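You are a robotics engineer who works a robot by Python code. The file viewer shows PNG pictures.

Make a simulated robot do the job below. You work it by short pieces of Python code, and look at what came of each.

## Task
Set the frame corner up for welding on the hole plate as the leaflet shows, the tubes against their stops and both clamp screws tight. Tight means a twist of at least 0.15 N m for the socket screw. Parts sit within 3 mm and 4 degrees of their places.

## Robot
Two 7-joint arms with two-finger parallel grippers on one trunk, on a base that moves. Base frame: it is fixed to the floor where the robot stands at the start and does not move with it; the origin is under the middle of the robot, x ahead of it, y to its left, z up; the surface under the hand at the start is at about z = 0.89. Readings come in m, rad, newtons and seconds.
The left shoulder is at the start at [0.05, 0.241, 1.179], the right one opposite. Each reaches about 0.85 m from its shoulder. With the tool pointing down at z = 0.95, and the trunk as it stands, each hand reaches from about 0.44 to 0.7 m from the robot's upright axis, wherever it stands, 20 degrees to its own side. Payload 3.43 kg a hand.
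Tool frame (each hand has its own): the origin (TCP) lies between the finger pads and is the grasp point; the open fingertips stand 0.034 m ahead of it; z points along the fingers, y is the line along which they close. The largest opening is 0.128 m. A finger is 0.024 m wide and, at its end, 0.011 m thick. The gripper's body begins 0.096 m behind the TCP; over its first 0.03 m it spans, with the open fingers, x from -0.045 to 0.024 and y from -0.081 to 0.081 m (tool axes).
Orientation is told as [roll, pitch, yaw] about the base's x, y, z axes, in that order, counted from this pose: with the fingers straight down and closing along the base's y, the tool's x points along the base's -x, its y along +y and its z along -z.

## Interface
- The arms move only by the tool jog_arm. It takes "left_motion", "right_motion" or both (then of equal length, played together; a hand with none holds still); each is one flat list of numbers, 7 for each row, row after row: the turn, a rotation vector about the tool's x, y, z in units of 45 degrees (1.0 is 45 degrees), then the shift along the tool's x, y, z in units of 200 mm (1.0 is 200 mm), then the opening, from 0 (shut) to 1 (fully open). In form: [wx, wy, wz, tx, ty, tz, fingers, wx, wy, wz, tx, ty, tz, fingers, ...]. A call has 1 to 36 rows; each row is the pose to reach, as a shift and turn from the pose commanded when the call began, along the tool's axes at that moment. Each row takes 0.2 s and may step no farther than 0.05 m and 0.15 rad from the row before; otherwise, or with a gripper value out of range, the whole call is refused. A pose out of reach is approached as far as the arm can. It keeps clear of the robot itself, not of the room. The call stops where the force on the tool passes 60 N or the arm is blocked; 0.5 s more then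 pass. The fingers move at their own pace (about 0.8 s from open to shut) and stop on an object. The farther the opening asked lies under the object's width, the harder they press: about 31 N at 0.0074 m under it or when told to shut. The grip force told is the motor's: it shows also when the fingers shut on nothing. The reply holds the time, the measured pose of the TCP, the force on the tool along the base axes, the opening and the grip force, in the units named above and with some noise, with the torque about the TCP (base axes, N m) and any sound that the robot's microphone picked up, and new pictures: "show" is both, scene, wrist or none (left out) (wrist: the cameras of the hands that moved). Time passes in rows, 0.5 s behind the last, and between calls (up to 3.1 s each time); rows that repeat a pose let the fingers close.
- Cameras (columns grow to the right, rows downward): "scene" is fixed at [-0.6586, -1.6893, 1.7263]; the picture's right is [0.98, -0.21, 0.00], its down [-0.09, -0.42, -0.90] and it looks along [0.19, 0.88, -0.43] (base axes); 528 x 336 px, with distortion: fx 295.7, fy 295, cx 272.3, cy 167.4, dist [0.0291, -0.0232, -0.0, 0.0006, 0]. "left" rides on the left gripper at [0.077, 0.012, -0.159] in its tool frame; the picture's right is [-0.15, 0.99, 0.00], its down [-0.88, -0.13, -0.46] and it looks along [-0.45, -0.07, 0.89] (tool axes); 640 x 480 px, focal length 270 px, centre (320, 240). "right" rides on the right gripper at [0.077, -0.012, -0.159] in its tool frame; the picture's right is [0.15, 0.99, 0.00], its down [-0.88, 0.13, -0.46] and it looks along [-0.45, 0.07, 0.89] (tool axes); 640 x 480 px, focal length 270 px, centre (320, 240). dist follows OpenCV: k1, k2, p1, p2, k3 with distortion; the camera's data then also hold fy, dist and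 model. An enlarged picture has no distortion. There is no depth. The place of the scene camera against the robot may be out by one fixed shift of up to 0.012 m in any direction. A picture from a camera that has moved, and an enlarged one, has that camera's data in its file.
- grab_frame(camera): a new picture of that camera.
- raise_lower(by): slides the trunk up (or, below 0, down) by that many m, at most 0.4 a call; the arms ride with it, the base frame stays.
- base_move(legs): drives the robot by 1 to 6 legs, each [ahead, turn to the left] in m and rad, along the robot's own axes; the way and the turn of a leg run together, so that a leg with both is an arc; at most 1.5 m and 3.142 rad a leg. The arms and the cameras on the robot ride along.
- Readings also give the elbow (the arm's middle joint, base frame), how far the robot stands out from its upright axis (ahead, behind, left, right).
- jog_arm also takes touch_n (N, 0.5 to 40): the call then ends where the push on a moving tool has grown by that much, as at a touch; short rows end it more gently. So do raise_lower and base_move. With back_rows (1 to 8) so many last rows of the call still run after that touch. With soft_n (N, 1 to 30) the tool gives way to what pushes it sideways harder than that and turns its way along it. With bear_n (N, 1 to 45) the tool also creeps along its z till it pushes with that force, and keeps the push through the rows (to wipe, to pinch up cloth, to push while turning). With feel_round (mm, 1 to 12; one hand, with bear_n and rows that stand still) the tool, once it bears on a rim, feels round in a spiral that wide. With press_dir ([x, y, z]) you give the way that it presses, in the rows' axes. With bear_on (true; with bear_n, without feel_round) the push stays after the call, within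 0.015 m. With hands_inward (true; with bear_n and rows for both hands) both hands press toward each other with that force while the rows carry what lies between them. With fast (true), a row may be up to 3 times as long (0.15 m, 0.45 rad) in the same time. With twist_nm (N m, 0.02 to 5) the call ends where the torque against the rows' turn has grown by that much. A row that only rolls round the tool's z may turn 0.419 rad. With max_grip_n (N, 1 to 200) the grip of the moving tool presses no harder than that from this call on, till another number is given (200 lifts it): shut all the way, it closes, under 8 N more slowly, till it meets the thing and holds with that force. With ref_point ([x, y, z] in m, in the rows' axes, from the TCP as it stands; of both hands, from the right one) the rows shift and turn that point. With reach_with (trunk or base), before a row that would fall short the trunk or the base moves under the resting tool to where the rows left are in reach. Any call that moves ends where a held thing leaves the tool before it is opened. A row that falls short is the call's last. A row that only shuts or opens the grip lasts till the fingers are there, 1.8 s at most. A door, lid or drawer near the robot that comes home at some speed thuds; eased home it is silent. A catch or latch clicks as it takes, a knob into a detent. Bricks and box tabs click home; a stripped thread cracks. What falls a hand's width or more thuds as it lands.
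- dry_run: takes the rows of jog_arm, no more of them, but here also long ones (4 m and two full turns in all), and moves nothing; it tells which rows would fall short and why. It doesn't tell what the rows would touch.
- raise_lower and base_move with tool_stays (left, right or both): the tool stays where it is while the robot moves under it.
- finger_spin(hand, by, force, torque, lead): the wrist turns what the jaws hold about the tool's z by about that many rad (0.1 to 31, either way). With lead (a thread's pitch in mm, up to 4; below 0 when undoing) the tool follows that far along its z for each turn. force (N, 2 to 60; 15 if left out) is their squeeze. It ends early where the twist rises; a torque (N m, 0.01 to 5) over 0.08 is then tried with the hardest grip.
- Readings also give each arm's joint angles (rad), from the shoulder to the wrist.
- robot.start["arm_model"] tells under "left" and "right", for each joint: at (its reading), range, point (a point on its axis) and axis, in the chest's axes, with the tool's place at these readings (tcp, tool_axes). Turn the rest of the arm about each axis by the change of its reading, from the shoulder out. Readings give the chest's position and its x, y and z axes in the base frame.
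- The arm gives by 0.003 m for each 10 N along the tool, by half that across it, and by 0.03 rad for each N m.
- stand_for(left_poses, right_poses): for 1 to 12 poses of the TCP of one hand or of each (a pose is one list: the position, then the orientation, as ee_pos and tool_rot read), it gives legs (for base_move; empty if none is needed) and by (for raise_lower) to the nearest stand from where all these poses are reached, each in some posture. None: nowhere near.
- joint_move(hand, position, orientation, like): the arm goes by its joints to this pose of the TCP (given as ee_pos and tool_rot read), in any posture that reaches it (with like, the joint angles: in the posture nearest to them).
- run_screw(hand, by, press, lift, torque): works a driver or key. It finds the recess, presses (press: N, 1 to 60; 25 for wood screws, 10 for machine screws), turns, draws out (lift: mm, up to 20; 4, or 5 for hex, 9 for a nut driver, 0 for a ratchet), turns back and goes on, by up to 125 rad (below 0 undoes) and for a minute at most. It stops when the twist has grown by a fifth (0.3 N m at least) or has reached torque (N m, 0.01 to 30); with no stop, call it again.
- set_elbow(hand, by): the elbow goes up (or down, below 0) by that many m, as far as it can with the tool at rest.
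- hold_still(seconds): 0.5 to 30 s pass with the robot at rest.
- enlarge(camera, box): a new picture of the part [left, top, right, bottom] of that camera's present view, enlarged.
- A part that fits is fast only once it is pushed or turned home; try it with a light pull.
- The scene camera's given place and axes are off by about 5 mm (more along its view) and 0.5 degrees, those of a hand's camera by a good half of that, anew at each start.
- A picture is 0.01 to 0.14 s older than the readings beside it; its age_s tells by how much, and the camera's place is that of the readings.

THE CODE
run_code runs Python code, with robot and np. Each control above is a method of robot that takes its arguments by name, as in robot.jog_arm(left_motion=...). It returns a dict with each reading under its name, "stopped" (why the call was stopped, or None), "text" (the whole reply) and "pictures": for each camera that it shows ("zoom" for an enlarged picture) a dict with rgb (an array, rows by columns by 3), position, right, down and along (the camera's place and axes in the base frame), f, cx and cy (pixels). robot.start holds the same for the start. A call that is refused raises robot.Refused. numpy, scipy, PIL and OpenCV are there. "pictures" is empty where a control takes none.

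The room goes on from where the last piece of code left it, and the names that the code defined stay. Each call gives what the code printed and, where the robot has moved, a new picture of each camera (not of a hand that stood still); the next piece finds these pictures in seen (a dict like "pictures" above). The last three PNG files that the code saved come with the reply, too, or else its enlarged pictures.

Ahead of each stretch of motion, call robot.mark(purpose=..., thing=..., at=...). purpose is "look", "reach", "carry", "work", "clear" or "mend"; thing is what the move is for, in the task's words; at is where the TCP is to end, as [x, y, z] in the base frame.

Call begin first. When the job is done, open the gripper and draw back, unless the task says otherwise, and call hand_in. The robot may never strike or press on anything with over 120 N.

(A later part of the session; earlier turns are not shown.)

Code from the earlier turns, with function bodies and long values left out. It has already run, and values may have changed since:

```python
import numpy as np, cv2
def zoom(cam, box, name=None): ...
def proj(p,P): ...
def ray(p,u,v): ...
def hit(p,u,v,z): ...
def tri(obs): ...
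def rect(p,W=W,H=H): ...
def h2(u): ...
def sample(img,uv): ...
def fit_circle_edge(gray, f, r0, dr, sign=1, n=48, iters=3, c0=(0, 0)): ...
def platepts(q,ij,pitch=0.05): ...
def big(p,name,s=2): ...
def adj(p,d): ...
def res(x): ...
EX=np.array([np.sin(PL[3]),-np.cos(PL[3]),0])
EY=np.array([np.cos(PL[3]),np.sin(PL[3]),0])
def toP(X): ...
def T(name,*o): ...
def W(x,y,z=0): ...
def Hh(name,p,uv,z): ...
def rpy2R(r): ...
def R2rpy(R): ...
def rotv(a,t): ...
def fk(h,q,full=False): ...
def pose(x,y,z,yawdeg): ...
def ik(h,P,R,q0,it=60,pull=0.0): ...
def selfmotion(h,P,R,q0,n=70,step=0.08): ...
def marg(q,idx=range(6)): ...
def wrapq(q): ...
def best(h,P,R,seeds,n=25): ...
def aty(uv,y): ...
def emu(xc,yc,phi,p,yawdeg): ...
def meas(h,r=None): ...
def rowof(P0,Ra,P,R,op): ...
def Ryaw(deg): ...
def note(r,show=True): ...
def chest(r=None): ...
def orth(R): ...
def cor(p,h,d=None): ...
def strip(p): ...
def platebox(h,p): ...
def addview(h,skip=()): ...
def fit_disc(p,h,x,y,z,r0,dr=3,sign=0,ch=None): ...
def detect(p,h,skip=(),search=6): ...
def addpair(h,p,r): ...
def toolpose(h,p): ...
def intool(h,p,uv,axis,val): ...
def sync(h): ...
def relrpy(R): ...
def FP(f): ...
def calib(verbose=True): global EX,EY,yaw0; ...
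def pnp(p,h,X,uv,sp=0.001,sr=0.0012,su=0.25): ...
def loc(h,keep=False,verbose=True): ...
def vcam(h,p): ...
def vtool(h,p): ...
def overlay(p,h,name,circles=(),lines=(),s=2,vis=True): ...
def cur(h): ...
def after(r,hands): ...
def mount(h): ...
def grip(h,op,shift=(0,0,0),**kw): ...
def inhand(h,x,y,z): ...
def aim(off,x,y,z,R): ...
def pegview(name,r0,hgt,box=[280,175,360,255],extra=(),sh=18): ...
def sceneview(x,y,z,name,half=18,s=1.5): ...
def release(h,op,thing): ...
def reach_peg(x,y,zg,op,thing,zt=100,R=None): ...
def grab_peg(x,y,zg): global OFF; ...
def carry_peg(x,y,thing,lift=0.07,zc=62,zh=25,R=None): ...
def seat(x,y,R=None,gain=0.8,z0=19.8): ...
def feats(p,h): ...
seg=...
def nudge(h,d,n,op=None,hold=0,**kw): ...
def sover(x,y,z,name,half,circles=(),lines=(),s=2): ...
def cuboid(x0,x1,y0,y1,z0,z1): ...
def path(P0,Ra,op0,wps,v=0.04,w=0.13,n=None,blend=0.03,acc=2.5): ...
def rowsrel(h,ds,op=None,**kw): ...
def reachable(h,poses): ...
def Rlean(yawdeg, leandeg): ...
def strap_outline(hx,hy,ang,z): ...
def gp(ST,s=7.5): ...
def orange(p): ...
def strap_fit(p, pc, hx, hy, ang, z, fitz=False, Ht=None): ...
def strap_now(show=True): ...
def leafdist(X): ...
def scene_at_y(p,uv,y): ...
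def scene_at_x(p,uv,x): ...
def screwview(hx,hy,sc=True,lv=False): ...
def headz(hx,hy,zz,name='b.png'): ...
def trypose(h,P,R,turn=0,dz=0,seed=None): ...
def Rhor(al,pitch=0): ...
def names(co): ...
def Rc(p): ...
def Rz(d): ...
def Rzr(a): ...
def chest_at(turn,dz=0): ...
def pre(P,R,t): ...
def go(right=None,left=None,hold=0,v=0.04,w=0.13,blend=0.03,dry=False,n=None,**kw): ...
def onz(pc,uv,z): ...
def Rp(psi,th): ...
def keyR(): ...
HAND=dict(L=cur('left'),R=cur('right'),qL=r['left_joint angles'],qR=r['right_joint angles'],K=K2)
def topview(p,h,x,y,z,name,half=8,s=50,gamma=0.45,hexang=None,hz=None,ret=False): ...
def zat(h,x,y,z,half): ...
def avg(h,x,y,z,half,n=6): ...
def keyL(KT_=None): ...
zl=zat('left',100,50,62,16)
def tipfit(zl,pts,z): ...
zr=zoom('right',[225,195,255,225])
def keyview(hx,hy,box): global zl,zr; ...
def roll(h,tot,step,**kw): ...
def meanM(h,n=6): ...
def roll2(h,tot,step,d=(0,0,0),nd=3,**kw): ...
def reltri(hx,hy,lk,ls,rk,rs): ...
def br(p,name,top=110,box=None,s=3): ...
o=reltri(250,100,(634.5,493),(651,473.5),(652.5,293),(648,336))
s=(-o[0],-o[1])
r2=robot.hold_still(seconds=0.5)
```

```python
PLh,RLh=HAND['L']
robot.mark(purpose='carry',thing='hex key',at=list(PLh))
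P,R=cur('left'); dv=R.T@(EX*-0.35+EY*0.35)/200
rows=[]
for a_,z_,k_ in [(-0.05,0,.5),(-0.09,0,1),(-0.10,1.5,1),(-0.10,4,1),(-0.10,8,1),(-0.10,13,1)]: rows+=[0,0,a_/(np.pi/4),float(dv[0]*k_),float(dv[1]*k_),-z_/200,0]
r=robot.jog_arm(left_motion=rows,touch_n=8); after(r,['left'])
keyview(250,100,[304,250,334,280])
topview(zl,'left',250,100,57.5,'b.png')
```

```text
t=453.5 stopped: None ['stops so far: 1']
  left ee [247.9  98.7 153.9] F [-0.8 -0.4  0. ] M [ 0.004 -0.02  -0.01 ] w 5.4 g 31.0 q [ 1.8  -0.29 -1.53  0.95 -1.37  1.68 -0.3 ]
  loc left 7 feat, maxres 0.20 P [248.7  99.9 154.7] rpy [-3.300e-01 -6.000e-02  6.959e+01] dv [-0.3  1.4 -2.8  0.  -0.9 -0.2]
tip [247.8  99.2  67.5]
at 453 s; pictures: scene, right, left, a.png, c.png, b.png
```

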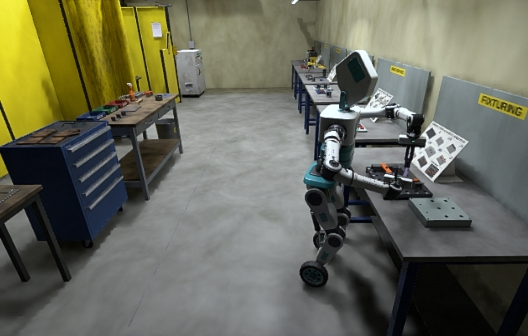

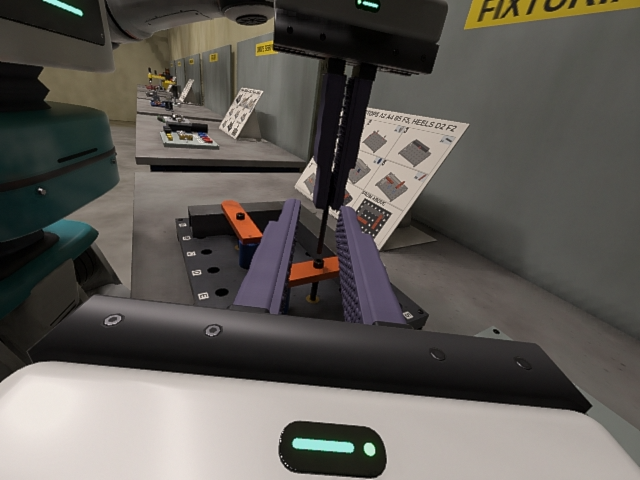

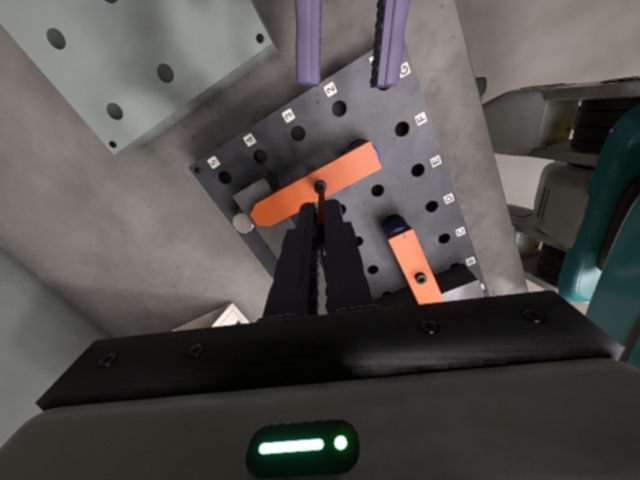

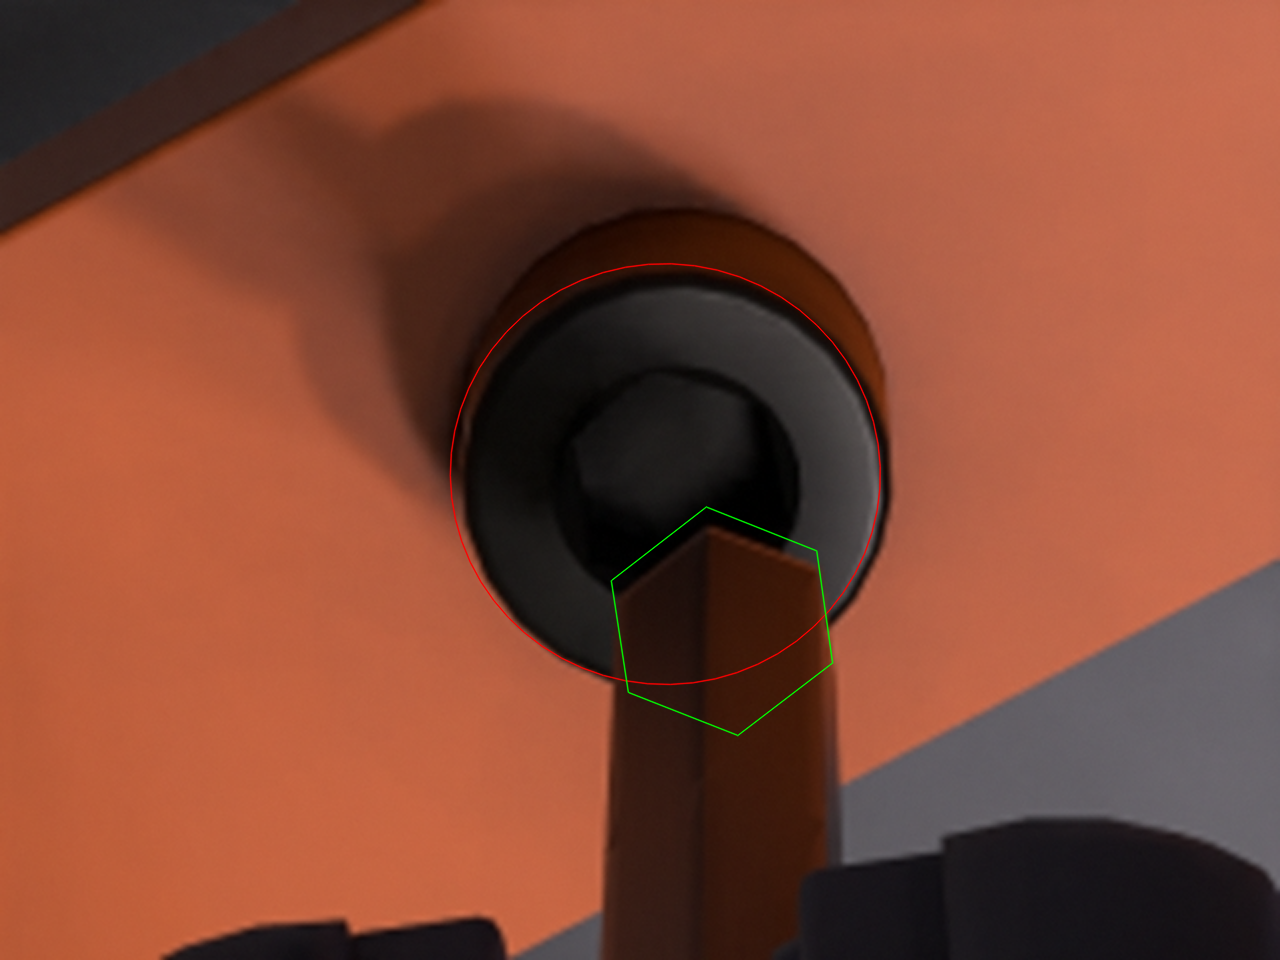

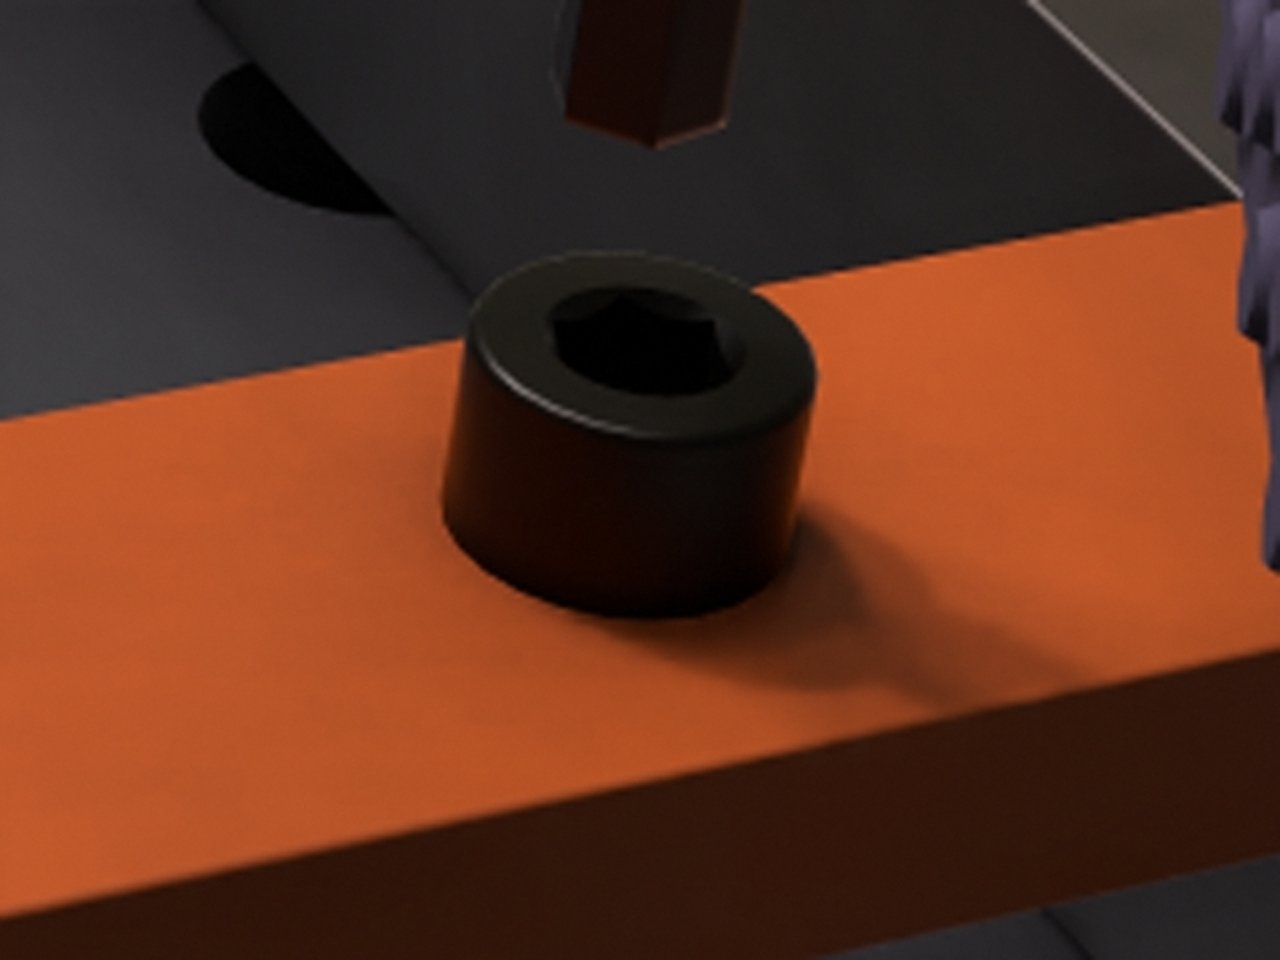

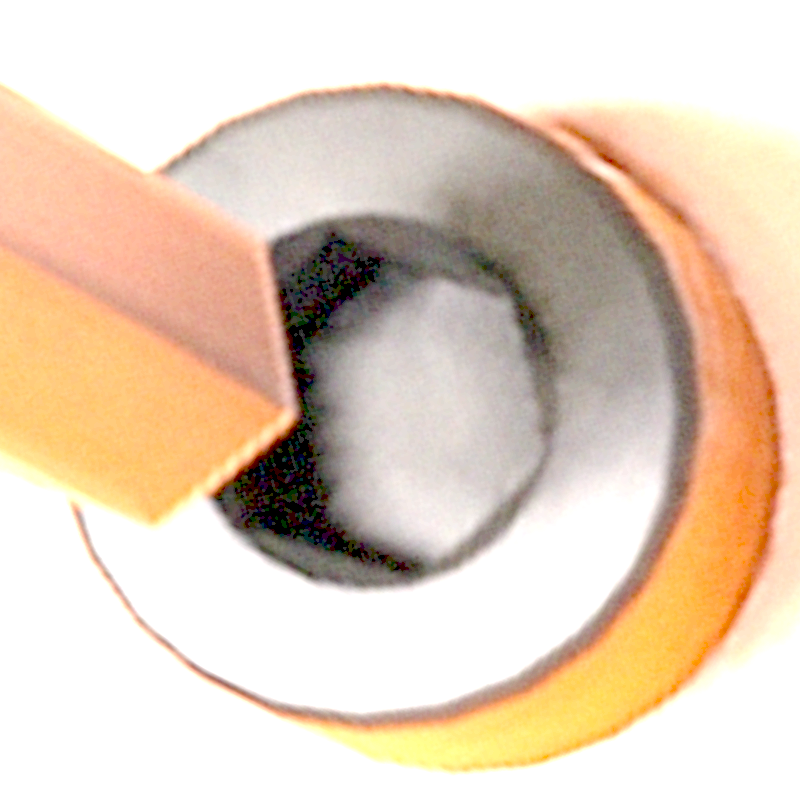

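```python
KT=np.array([-0.0011,0.0014,0.0872])
PRh,RRh=HAND['R']
wl=[(W(232,106,186),Ryaw(95),0.0),(PLh,RLh,0.0)]
wr=[(PRh-RRh[:,2]*0.013,RRh,0.028)]
pl=path(*cur('left'),0,wl,0.03,0.13,blend=0.02); pr=path(*cur('right'),0.028,wr,0.03,0.13,n=len(pl),blend=0.02)
print(len(pl),[tuple((a[1].T@(b[0]+b[1]@np.array([0,0.00135,0.028])-a[0]-np.array([0,0,0.0053]))*1000).round().astype(int).tolist()) for a,b in zip(pr,pl)])
print(go(right=wr,left=wl,v=0.03,blend=0.02,dry=True))
r=go(right=wr,left=wl,v=0.03,blend=0.02)
def keyinL():
    P,R=cur('left'); return [toP(P+R@np.array(q_)) for q_ in (KT,(-0.0004,0.0014,-0.0046),(-0.0324,0.0014,-0.0046))]
KK=keyinL(); print(KK)
zr=zoom('right',[260,110,400,290]); big(zr,'a.png')
zl=zoom('left',[290,160,370,240]); overlay(zl,'left','b.png',lines=[KK],s=2)
```

```text
16 [(-17, 10, 116), (-12, 10, 114), (-4, 9, 112), (4, 8, 107), (9, 7, 100), (12, 6, 93), (14, 5, 86), (15, 4, 80), (16, 3, 74), (17, 2, 68), (17, 1, 61), (18, 1, 54), (18, 0, 49), (19, 0, 46), (19, -1, 43), (19, -1, 43)]
every row is in reach
t=457.1 stopped: None ['stops so far: 1']
  right ee [207.7 109.8 141.6] F [-0.1 -0.3  0. ] M [-0.037 -0.018  0.02 ] w 28.0 g 0.0 q [ 0.65  1.06 -0.89  1.86 -0.39  0.76 -1.64]
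no features
  left ee [172.5 131.5 192.5] F [-0.5 -0.3 -0.4] M [ 0.031 -0.004  0.   ] w 5.4 g 31.2 q [ 1.91 -0.   -1.57  1.24 -1.25  1.68  1.13]
  loc left 4 feat, maxres 0.10 P [171.1 133.1 191. ] rpy [ 6.0000e-02 -4.1000e-01  1.5039e+02] dv [-0.4  0.3 -1.4  0.2  0.2 -0.8]
[array([171.6, 130.8, 103.8]), array([172.2, 132.1, 195.6]), array([156.3, 104.3, 195.8])]
at 457 s; pictures: scene, right, left, a.png, b.png
```

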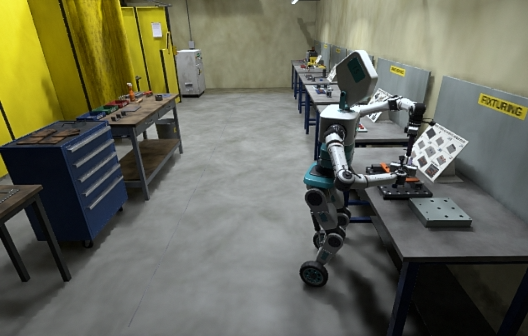

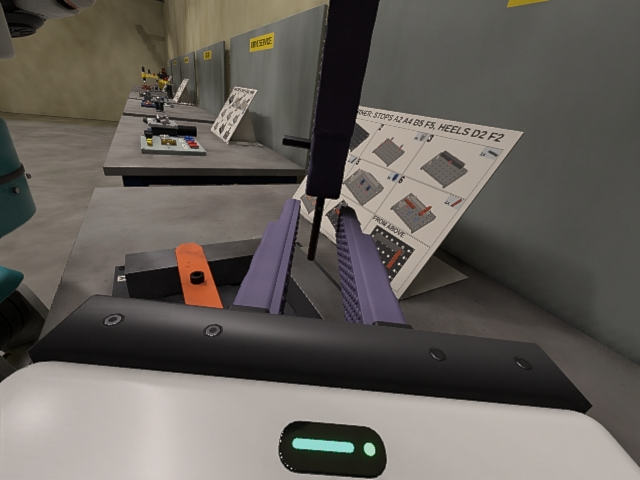

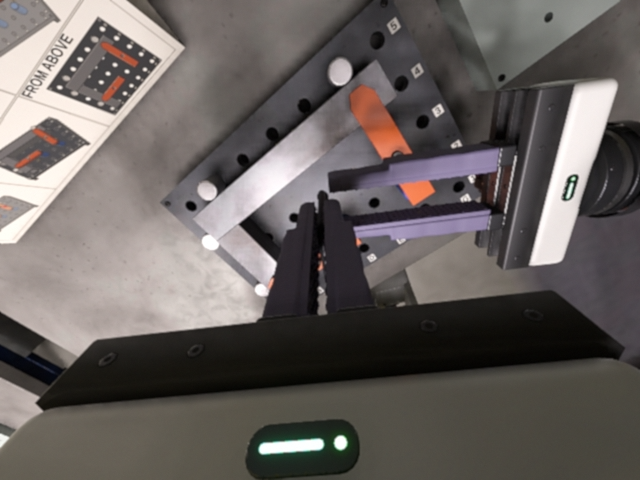

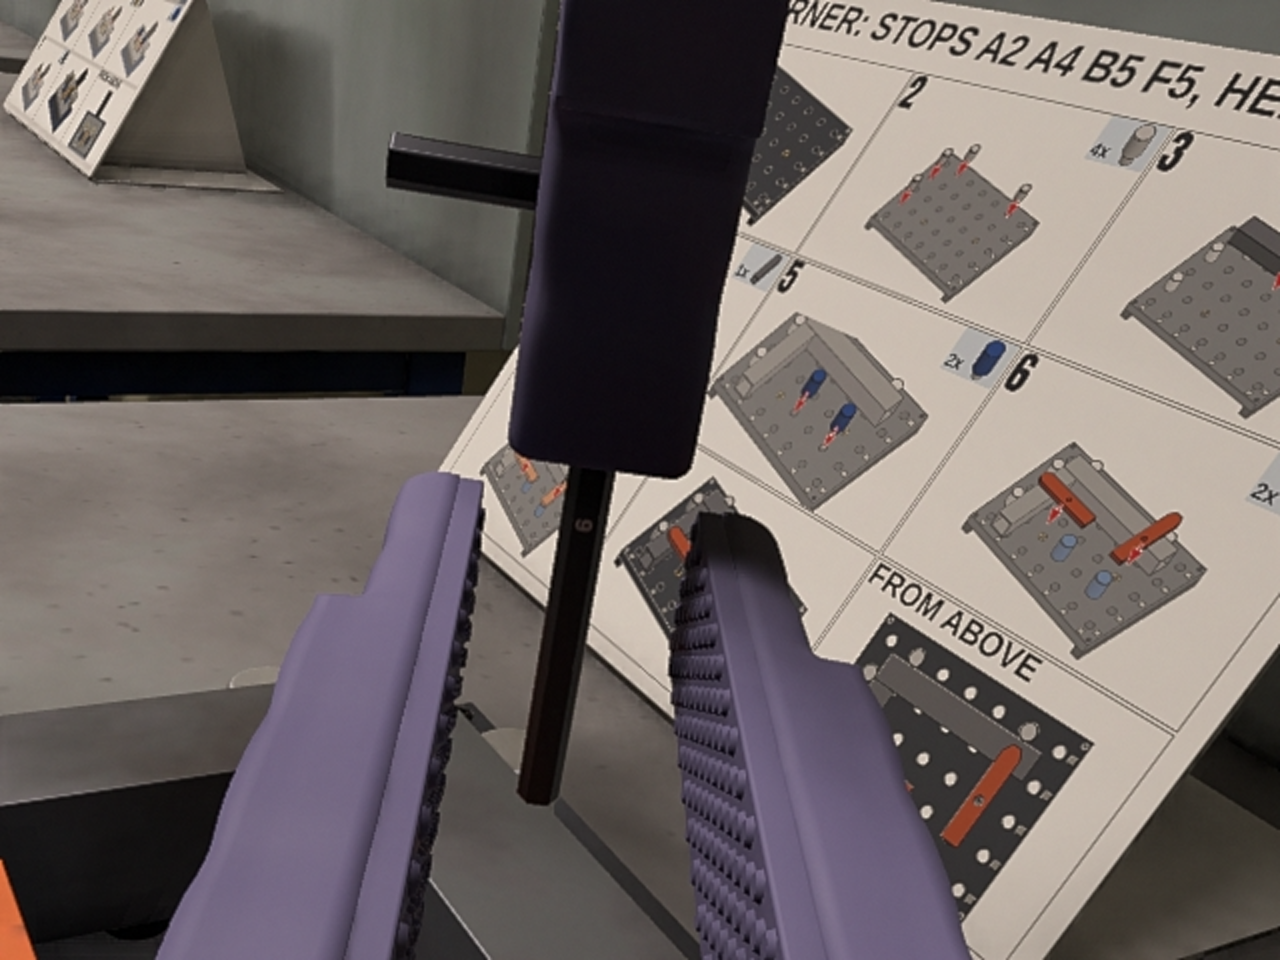

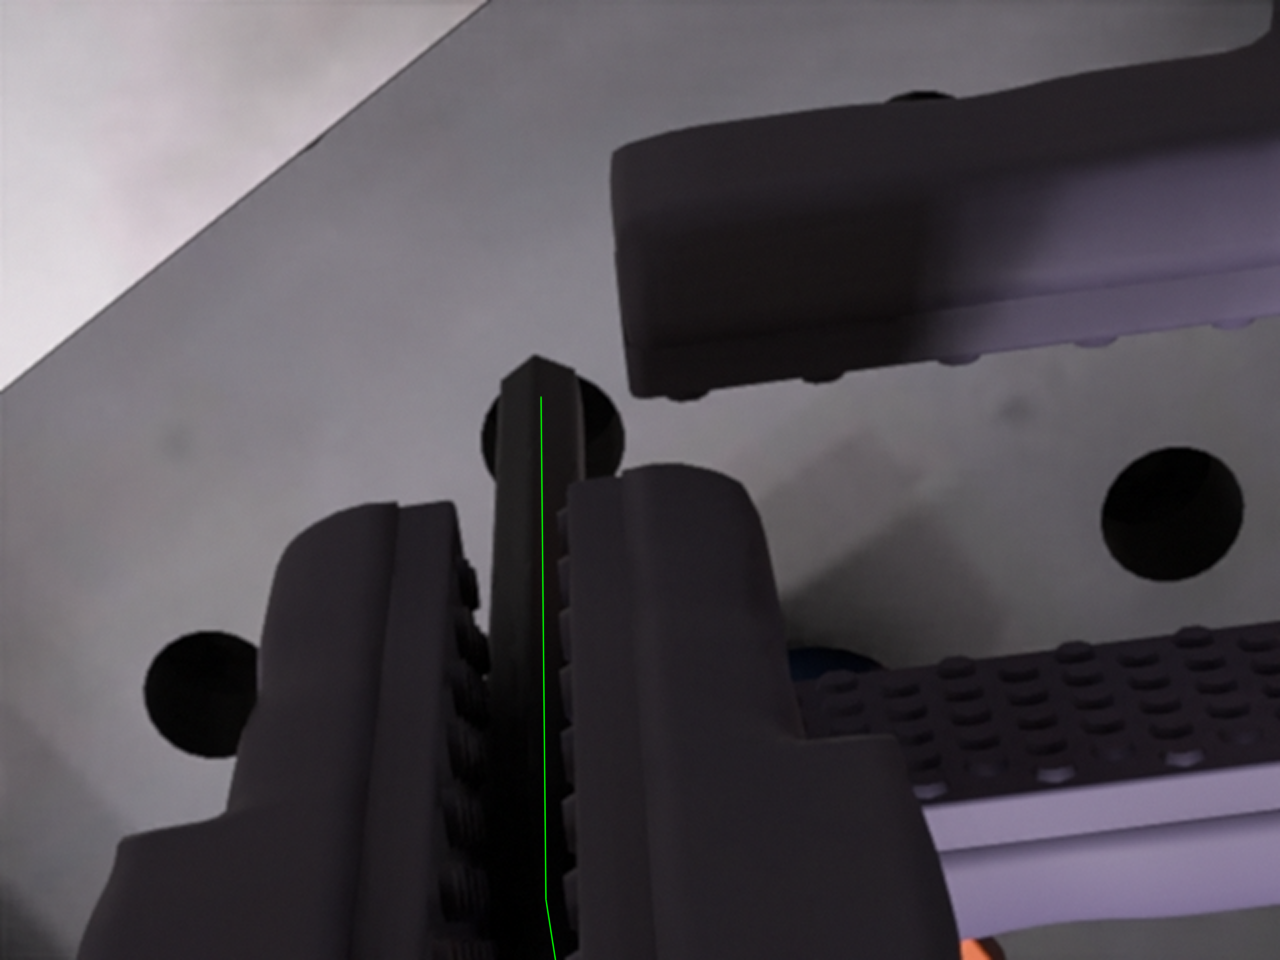

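```python
ft=tipfit(zl,[(634,396)],34.0)[0]; print('right fingertip corner in left frame',ft.round(1))
gap=ft[1]-1.4; zk_=28+gap; print('gap',gap)
for uv in [(591,480),(539,785),(390,162)]: print((intool('right',zr,h2(uv),2,zk_/1000)*1000).round(1))
P,R=cur('right'); robot.mark(purpose='reach',thing='hex key',at=list(P+R[:,2]*(gap+3.8)/1000))
d=gap+3.8; ylat=intool('right',zr,h2((583,530)),2,zk_/1000)[1]*1000-0.1; print(d,ylat)
rows=[]
for k_ in (0.3,0.7,1,1): rows+=[0,0,0,0,float(ylat*k_/200),float(d*k_/200),0.028/0.128]
r=robot.jog_arm(right_motion=rows); after(r,['right'])
zr=zoom('right',[260,110,400,290]); big(zr,'a.png')
zl=zoom('left',[290,160,370,240]); big(zl,'b.png')
```

```text
right fingertip corner in left frame [14.2  9.2 34. ]
gap 7.844032558126724
[11.7 -0.1 35.8]
[-39.5  -0.9  35.8]
[ 50.3 -32.1  35.8]
11.644032558126725 -0.26902287906554045
t=458.1 stopped: None ['stops so far: 1']
  right ee [197.6 115.1 140.4] F [1.  0.1 0. ] M [-0.01  -0.002  0.   ] w 28.0 g 0.1 q [ 0.69  1.04 -0.94  1.87 -0.38  0.73 -1.64]
no features
at 458 s; pictures: scene, right, a.png, b.png
```

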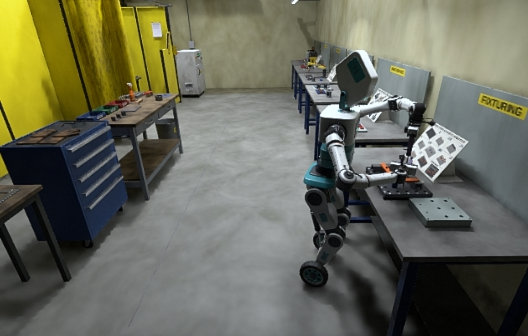

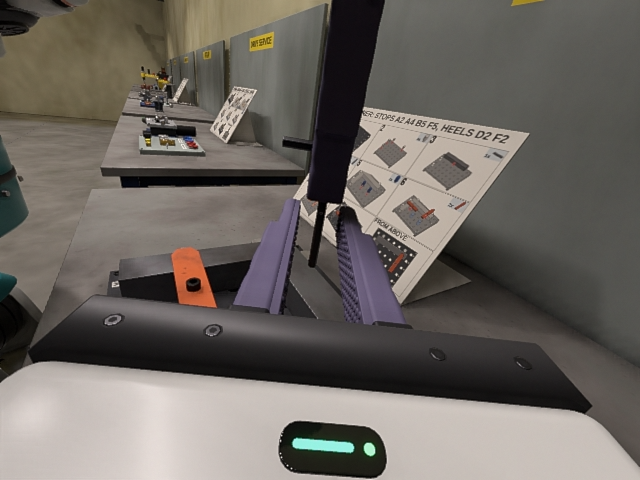

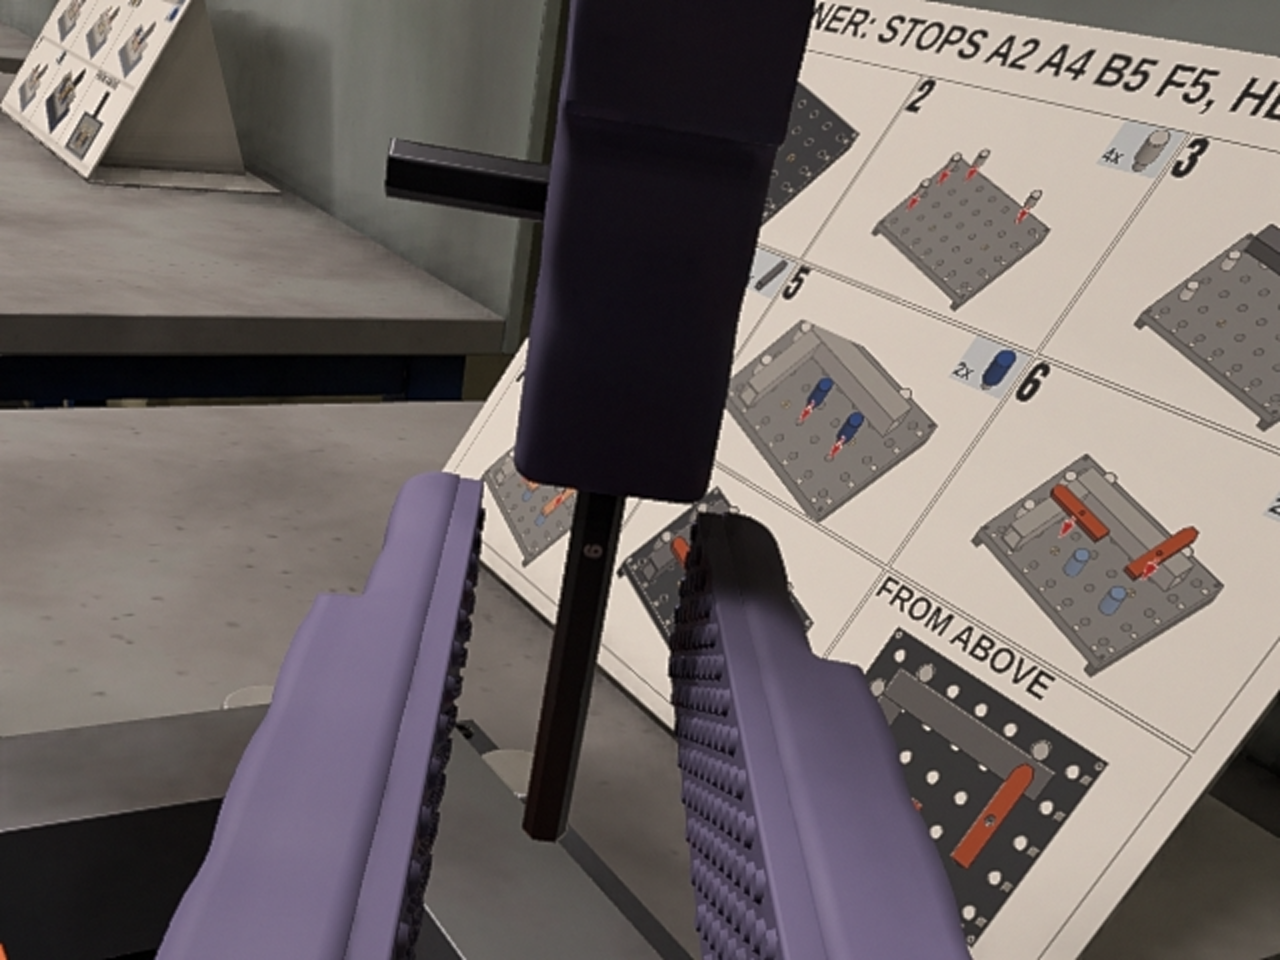

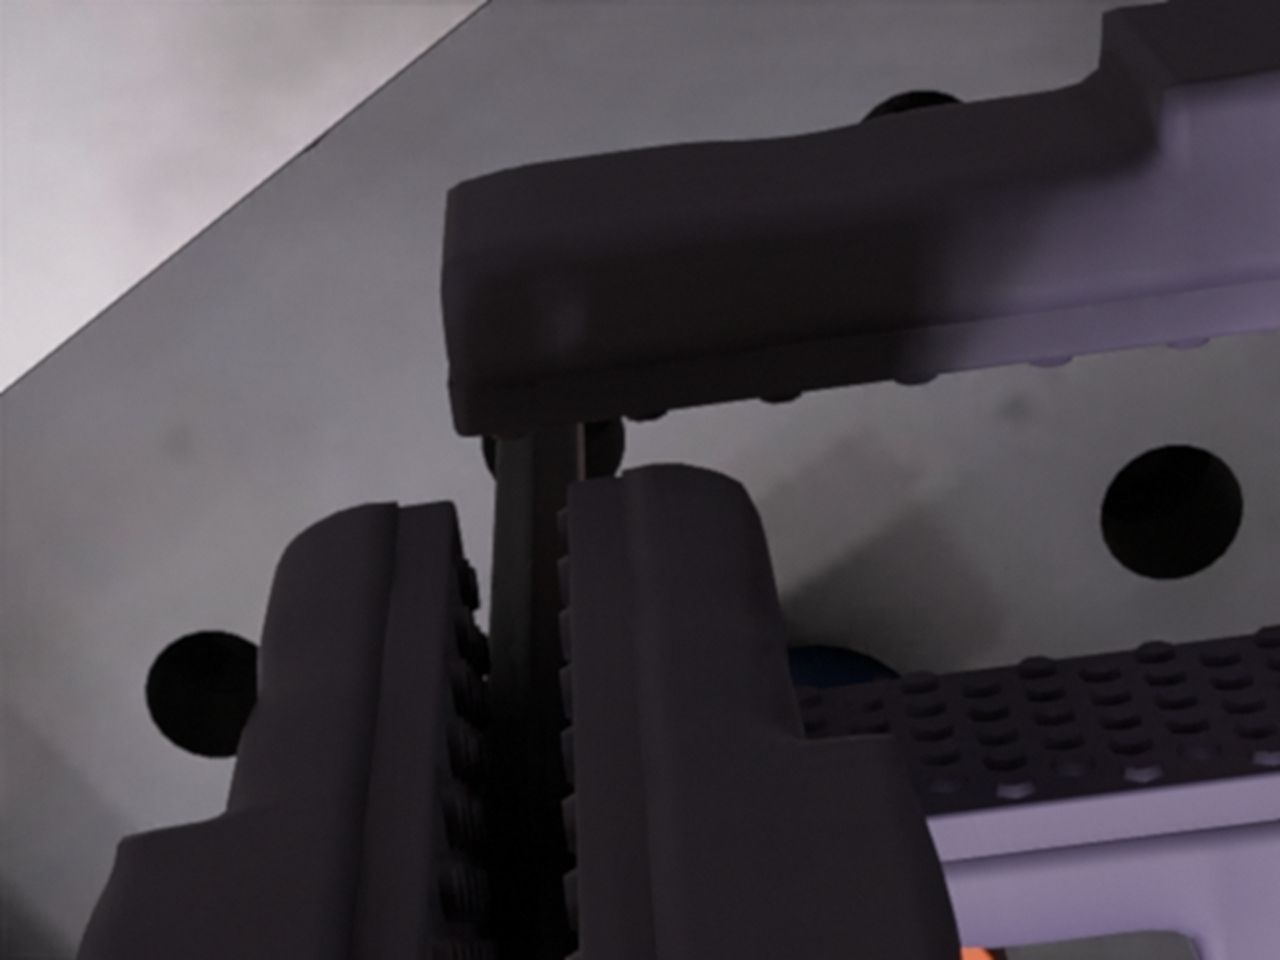

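```python
print(tipfit(zl,[(457,433)],34.0)[0].round(1))
r=grip('right',0.0,max_grip_n=18); print('left F',FP(r['left_force']))
zr=zoom('right',[260,110,400,290]); big(zr,'a.png')
```

```text
[13.5 -1.9 34. ]
t=460.1 stopped: None ['stops so far: 1']
  right ee [198.5 116.1 139.1] F [0.1 1.3 0.4] M [-0.044  0.062  0.01 ] w 6.0 g 19.4 q [ 0.68  1.04 -0.94  1.86 -0.38  0.73 -1.63]
no features
left F [-1.2  0.   0.6]
at 460 s; pictures: scene, right, a.png
```

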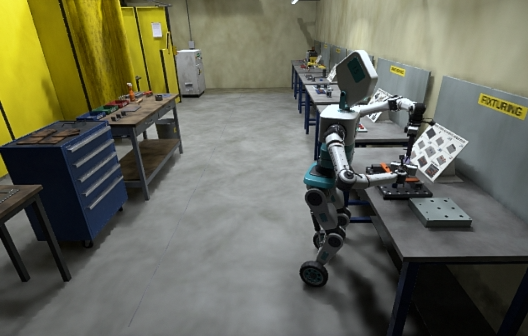

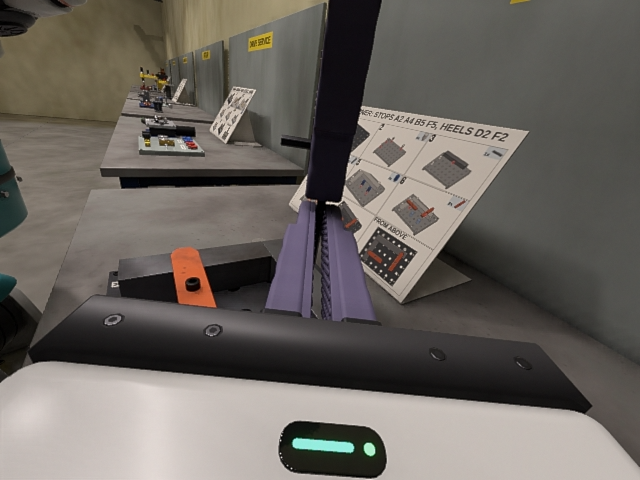

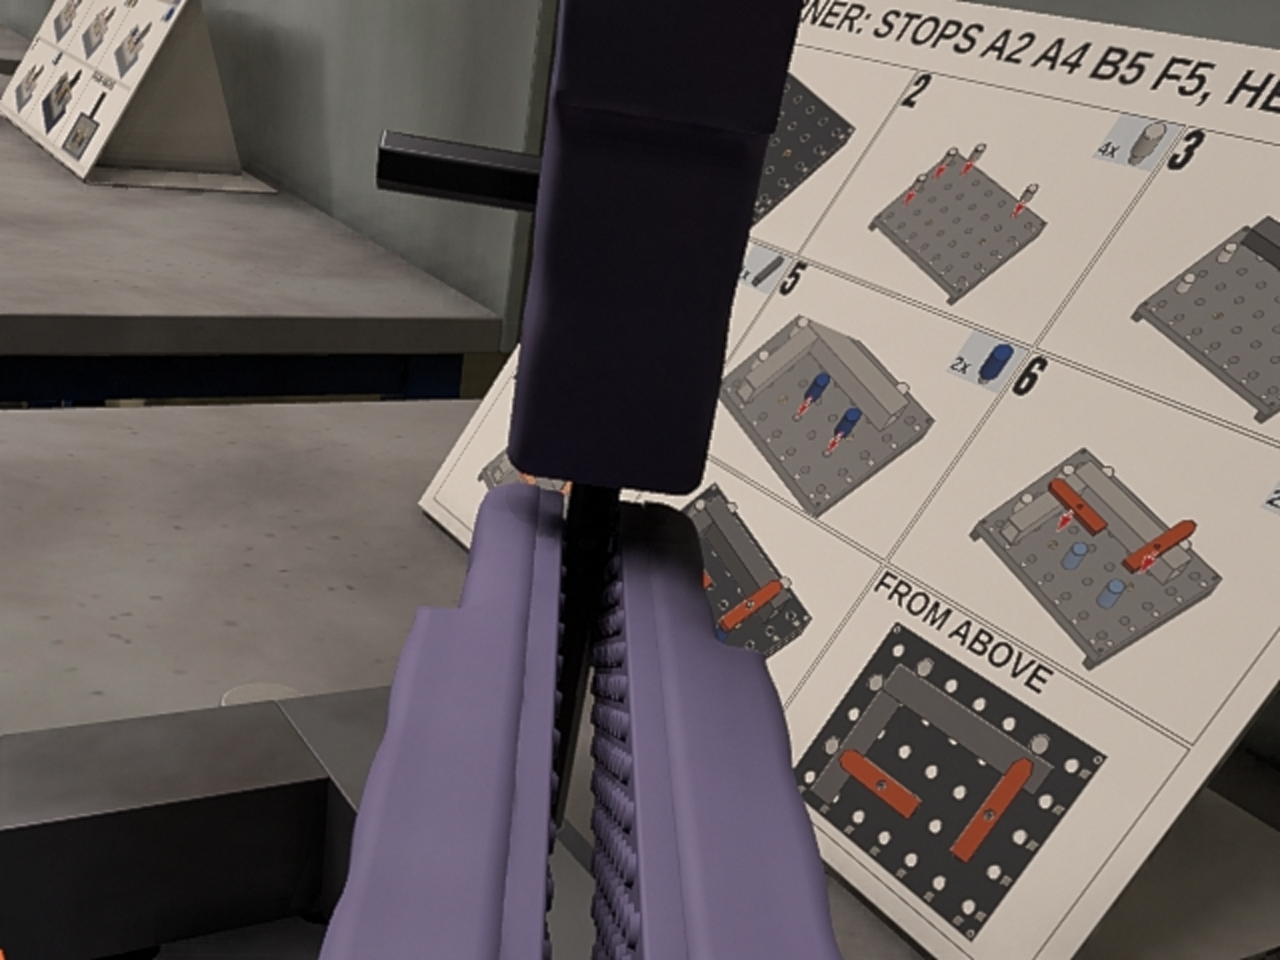

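```python
PLp=W(0,120,235)
robot.mark(purpose='clear',thing='hex key',at=list(PLp))
r=grip('left',0.028); print('right width',r['right_width'])
P,R=cur('left'); p0=toP(P)
wl=[(W(p0[0],p0[1],248),R,0.030),(PLp,Ryaw(160),0.05)]
r=go(left=wl,v=0.03,blend=0.012); print('right width',r['right_width'])
zr=zoom('right',[220,100,420,290]); big(zr,'a.png')
```

```text
t=460.9 stopped: None ['stops so far: 1']
  left ee [171.9 132.3 191.9] F [ 0.4 -0.7  0.6] M [-0.006 -0.022 -0.01 ] w 28.7 g 0.0 q [ 1.91 -0.   -1.57  1.24 -1.25  1.68  1.13]
  loc left 5 feat, maxres 0.19 P [170.8 133.3 191.6] rpy [  0.2   -0.3  150.35] dv [ 0.1  1.3 -0.8 -0.1 -0.7  1.7]
right width 0.006
t=464.1 stopped: None ['stops so far: 1']
  left ee [  0.6 118.7 234. ] F [ 0.1 -0.3  0.9] M [-0.045  0.021  0.   ] w 52.6 g 0.0 q [ 2.01  0.52 -1.48  1.85 -1.12  1.76  1.41]
  loc left 1 feat, maxres 0.01 P [-2.000e-01  1.195e+02  2.326e+02] rpy [-2.2000e-01  1.1000e-01  1.5986e+02] dv [-0.2  0.2  0.1 -0.2 -0.1 -0.1]
right width 0.006
at 464 s; pictures: scene, right, left, a.png
```

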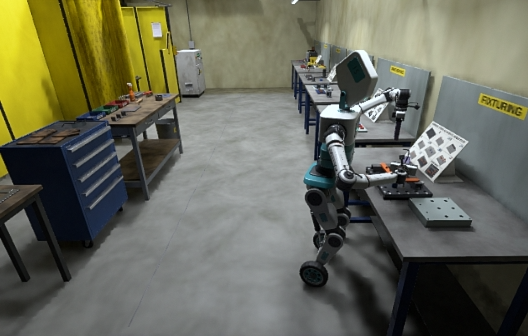

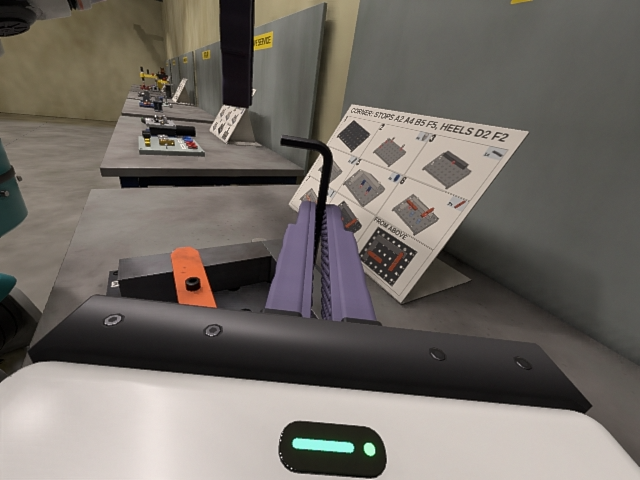

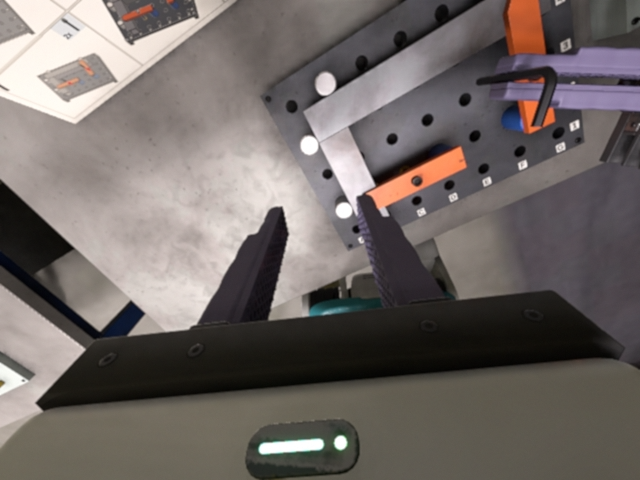

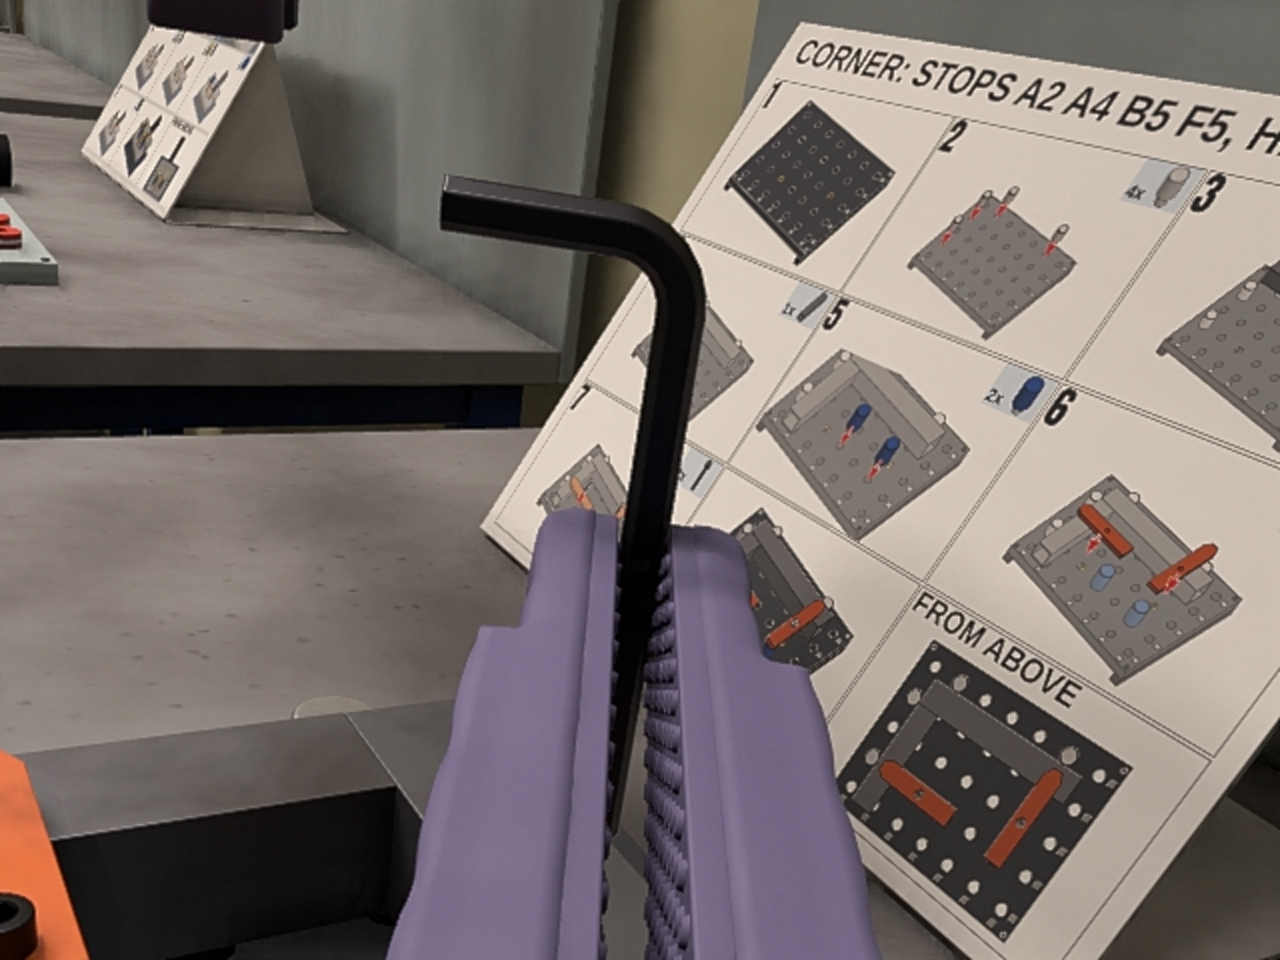

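```python
def rectl(x0,x1,y0,y1,z): return seg([(x0,y0,z),(x1,y0,z),(x1,y1,z),(x0,y1,z),(x0,y0,z)],4)
ASM=[rectl(12.5,282.5,147.5,187.5,40),rectl(12.5,52.5,-12.5,147.5,40),strap_outline(100,50,180,50),strap_outline(250,100,90,50)]
CIR=[(100,50,58,6.5),(250,100,58,6.5)]
overlay(zoom('left',[270,20,510,240]),'left','a.png',circles=CIR+[(x_,y_,0,8) for x_,y_ in[(0,200),(0,100),(100,100),(150,100),(100,0),(150,0),(100,200)]],lines=ASM,s=2)
big(zoom('left',[285,65,385,165]),'b.png')
big(zoom('right',[350,215,430,295]),'c.png')
```

```text
at 464 s; pictures: a.png, b.png, c.png
```

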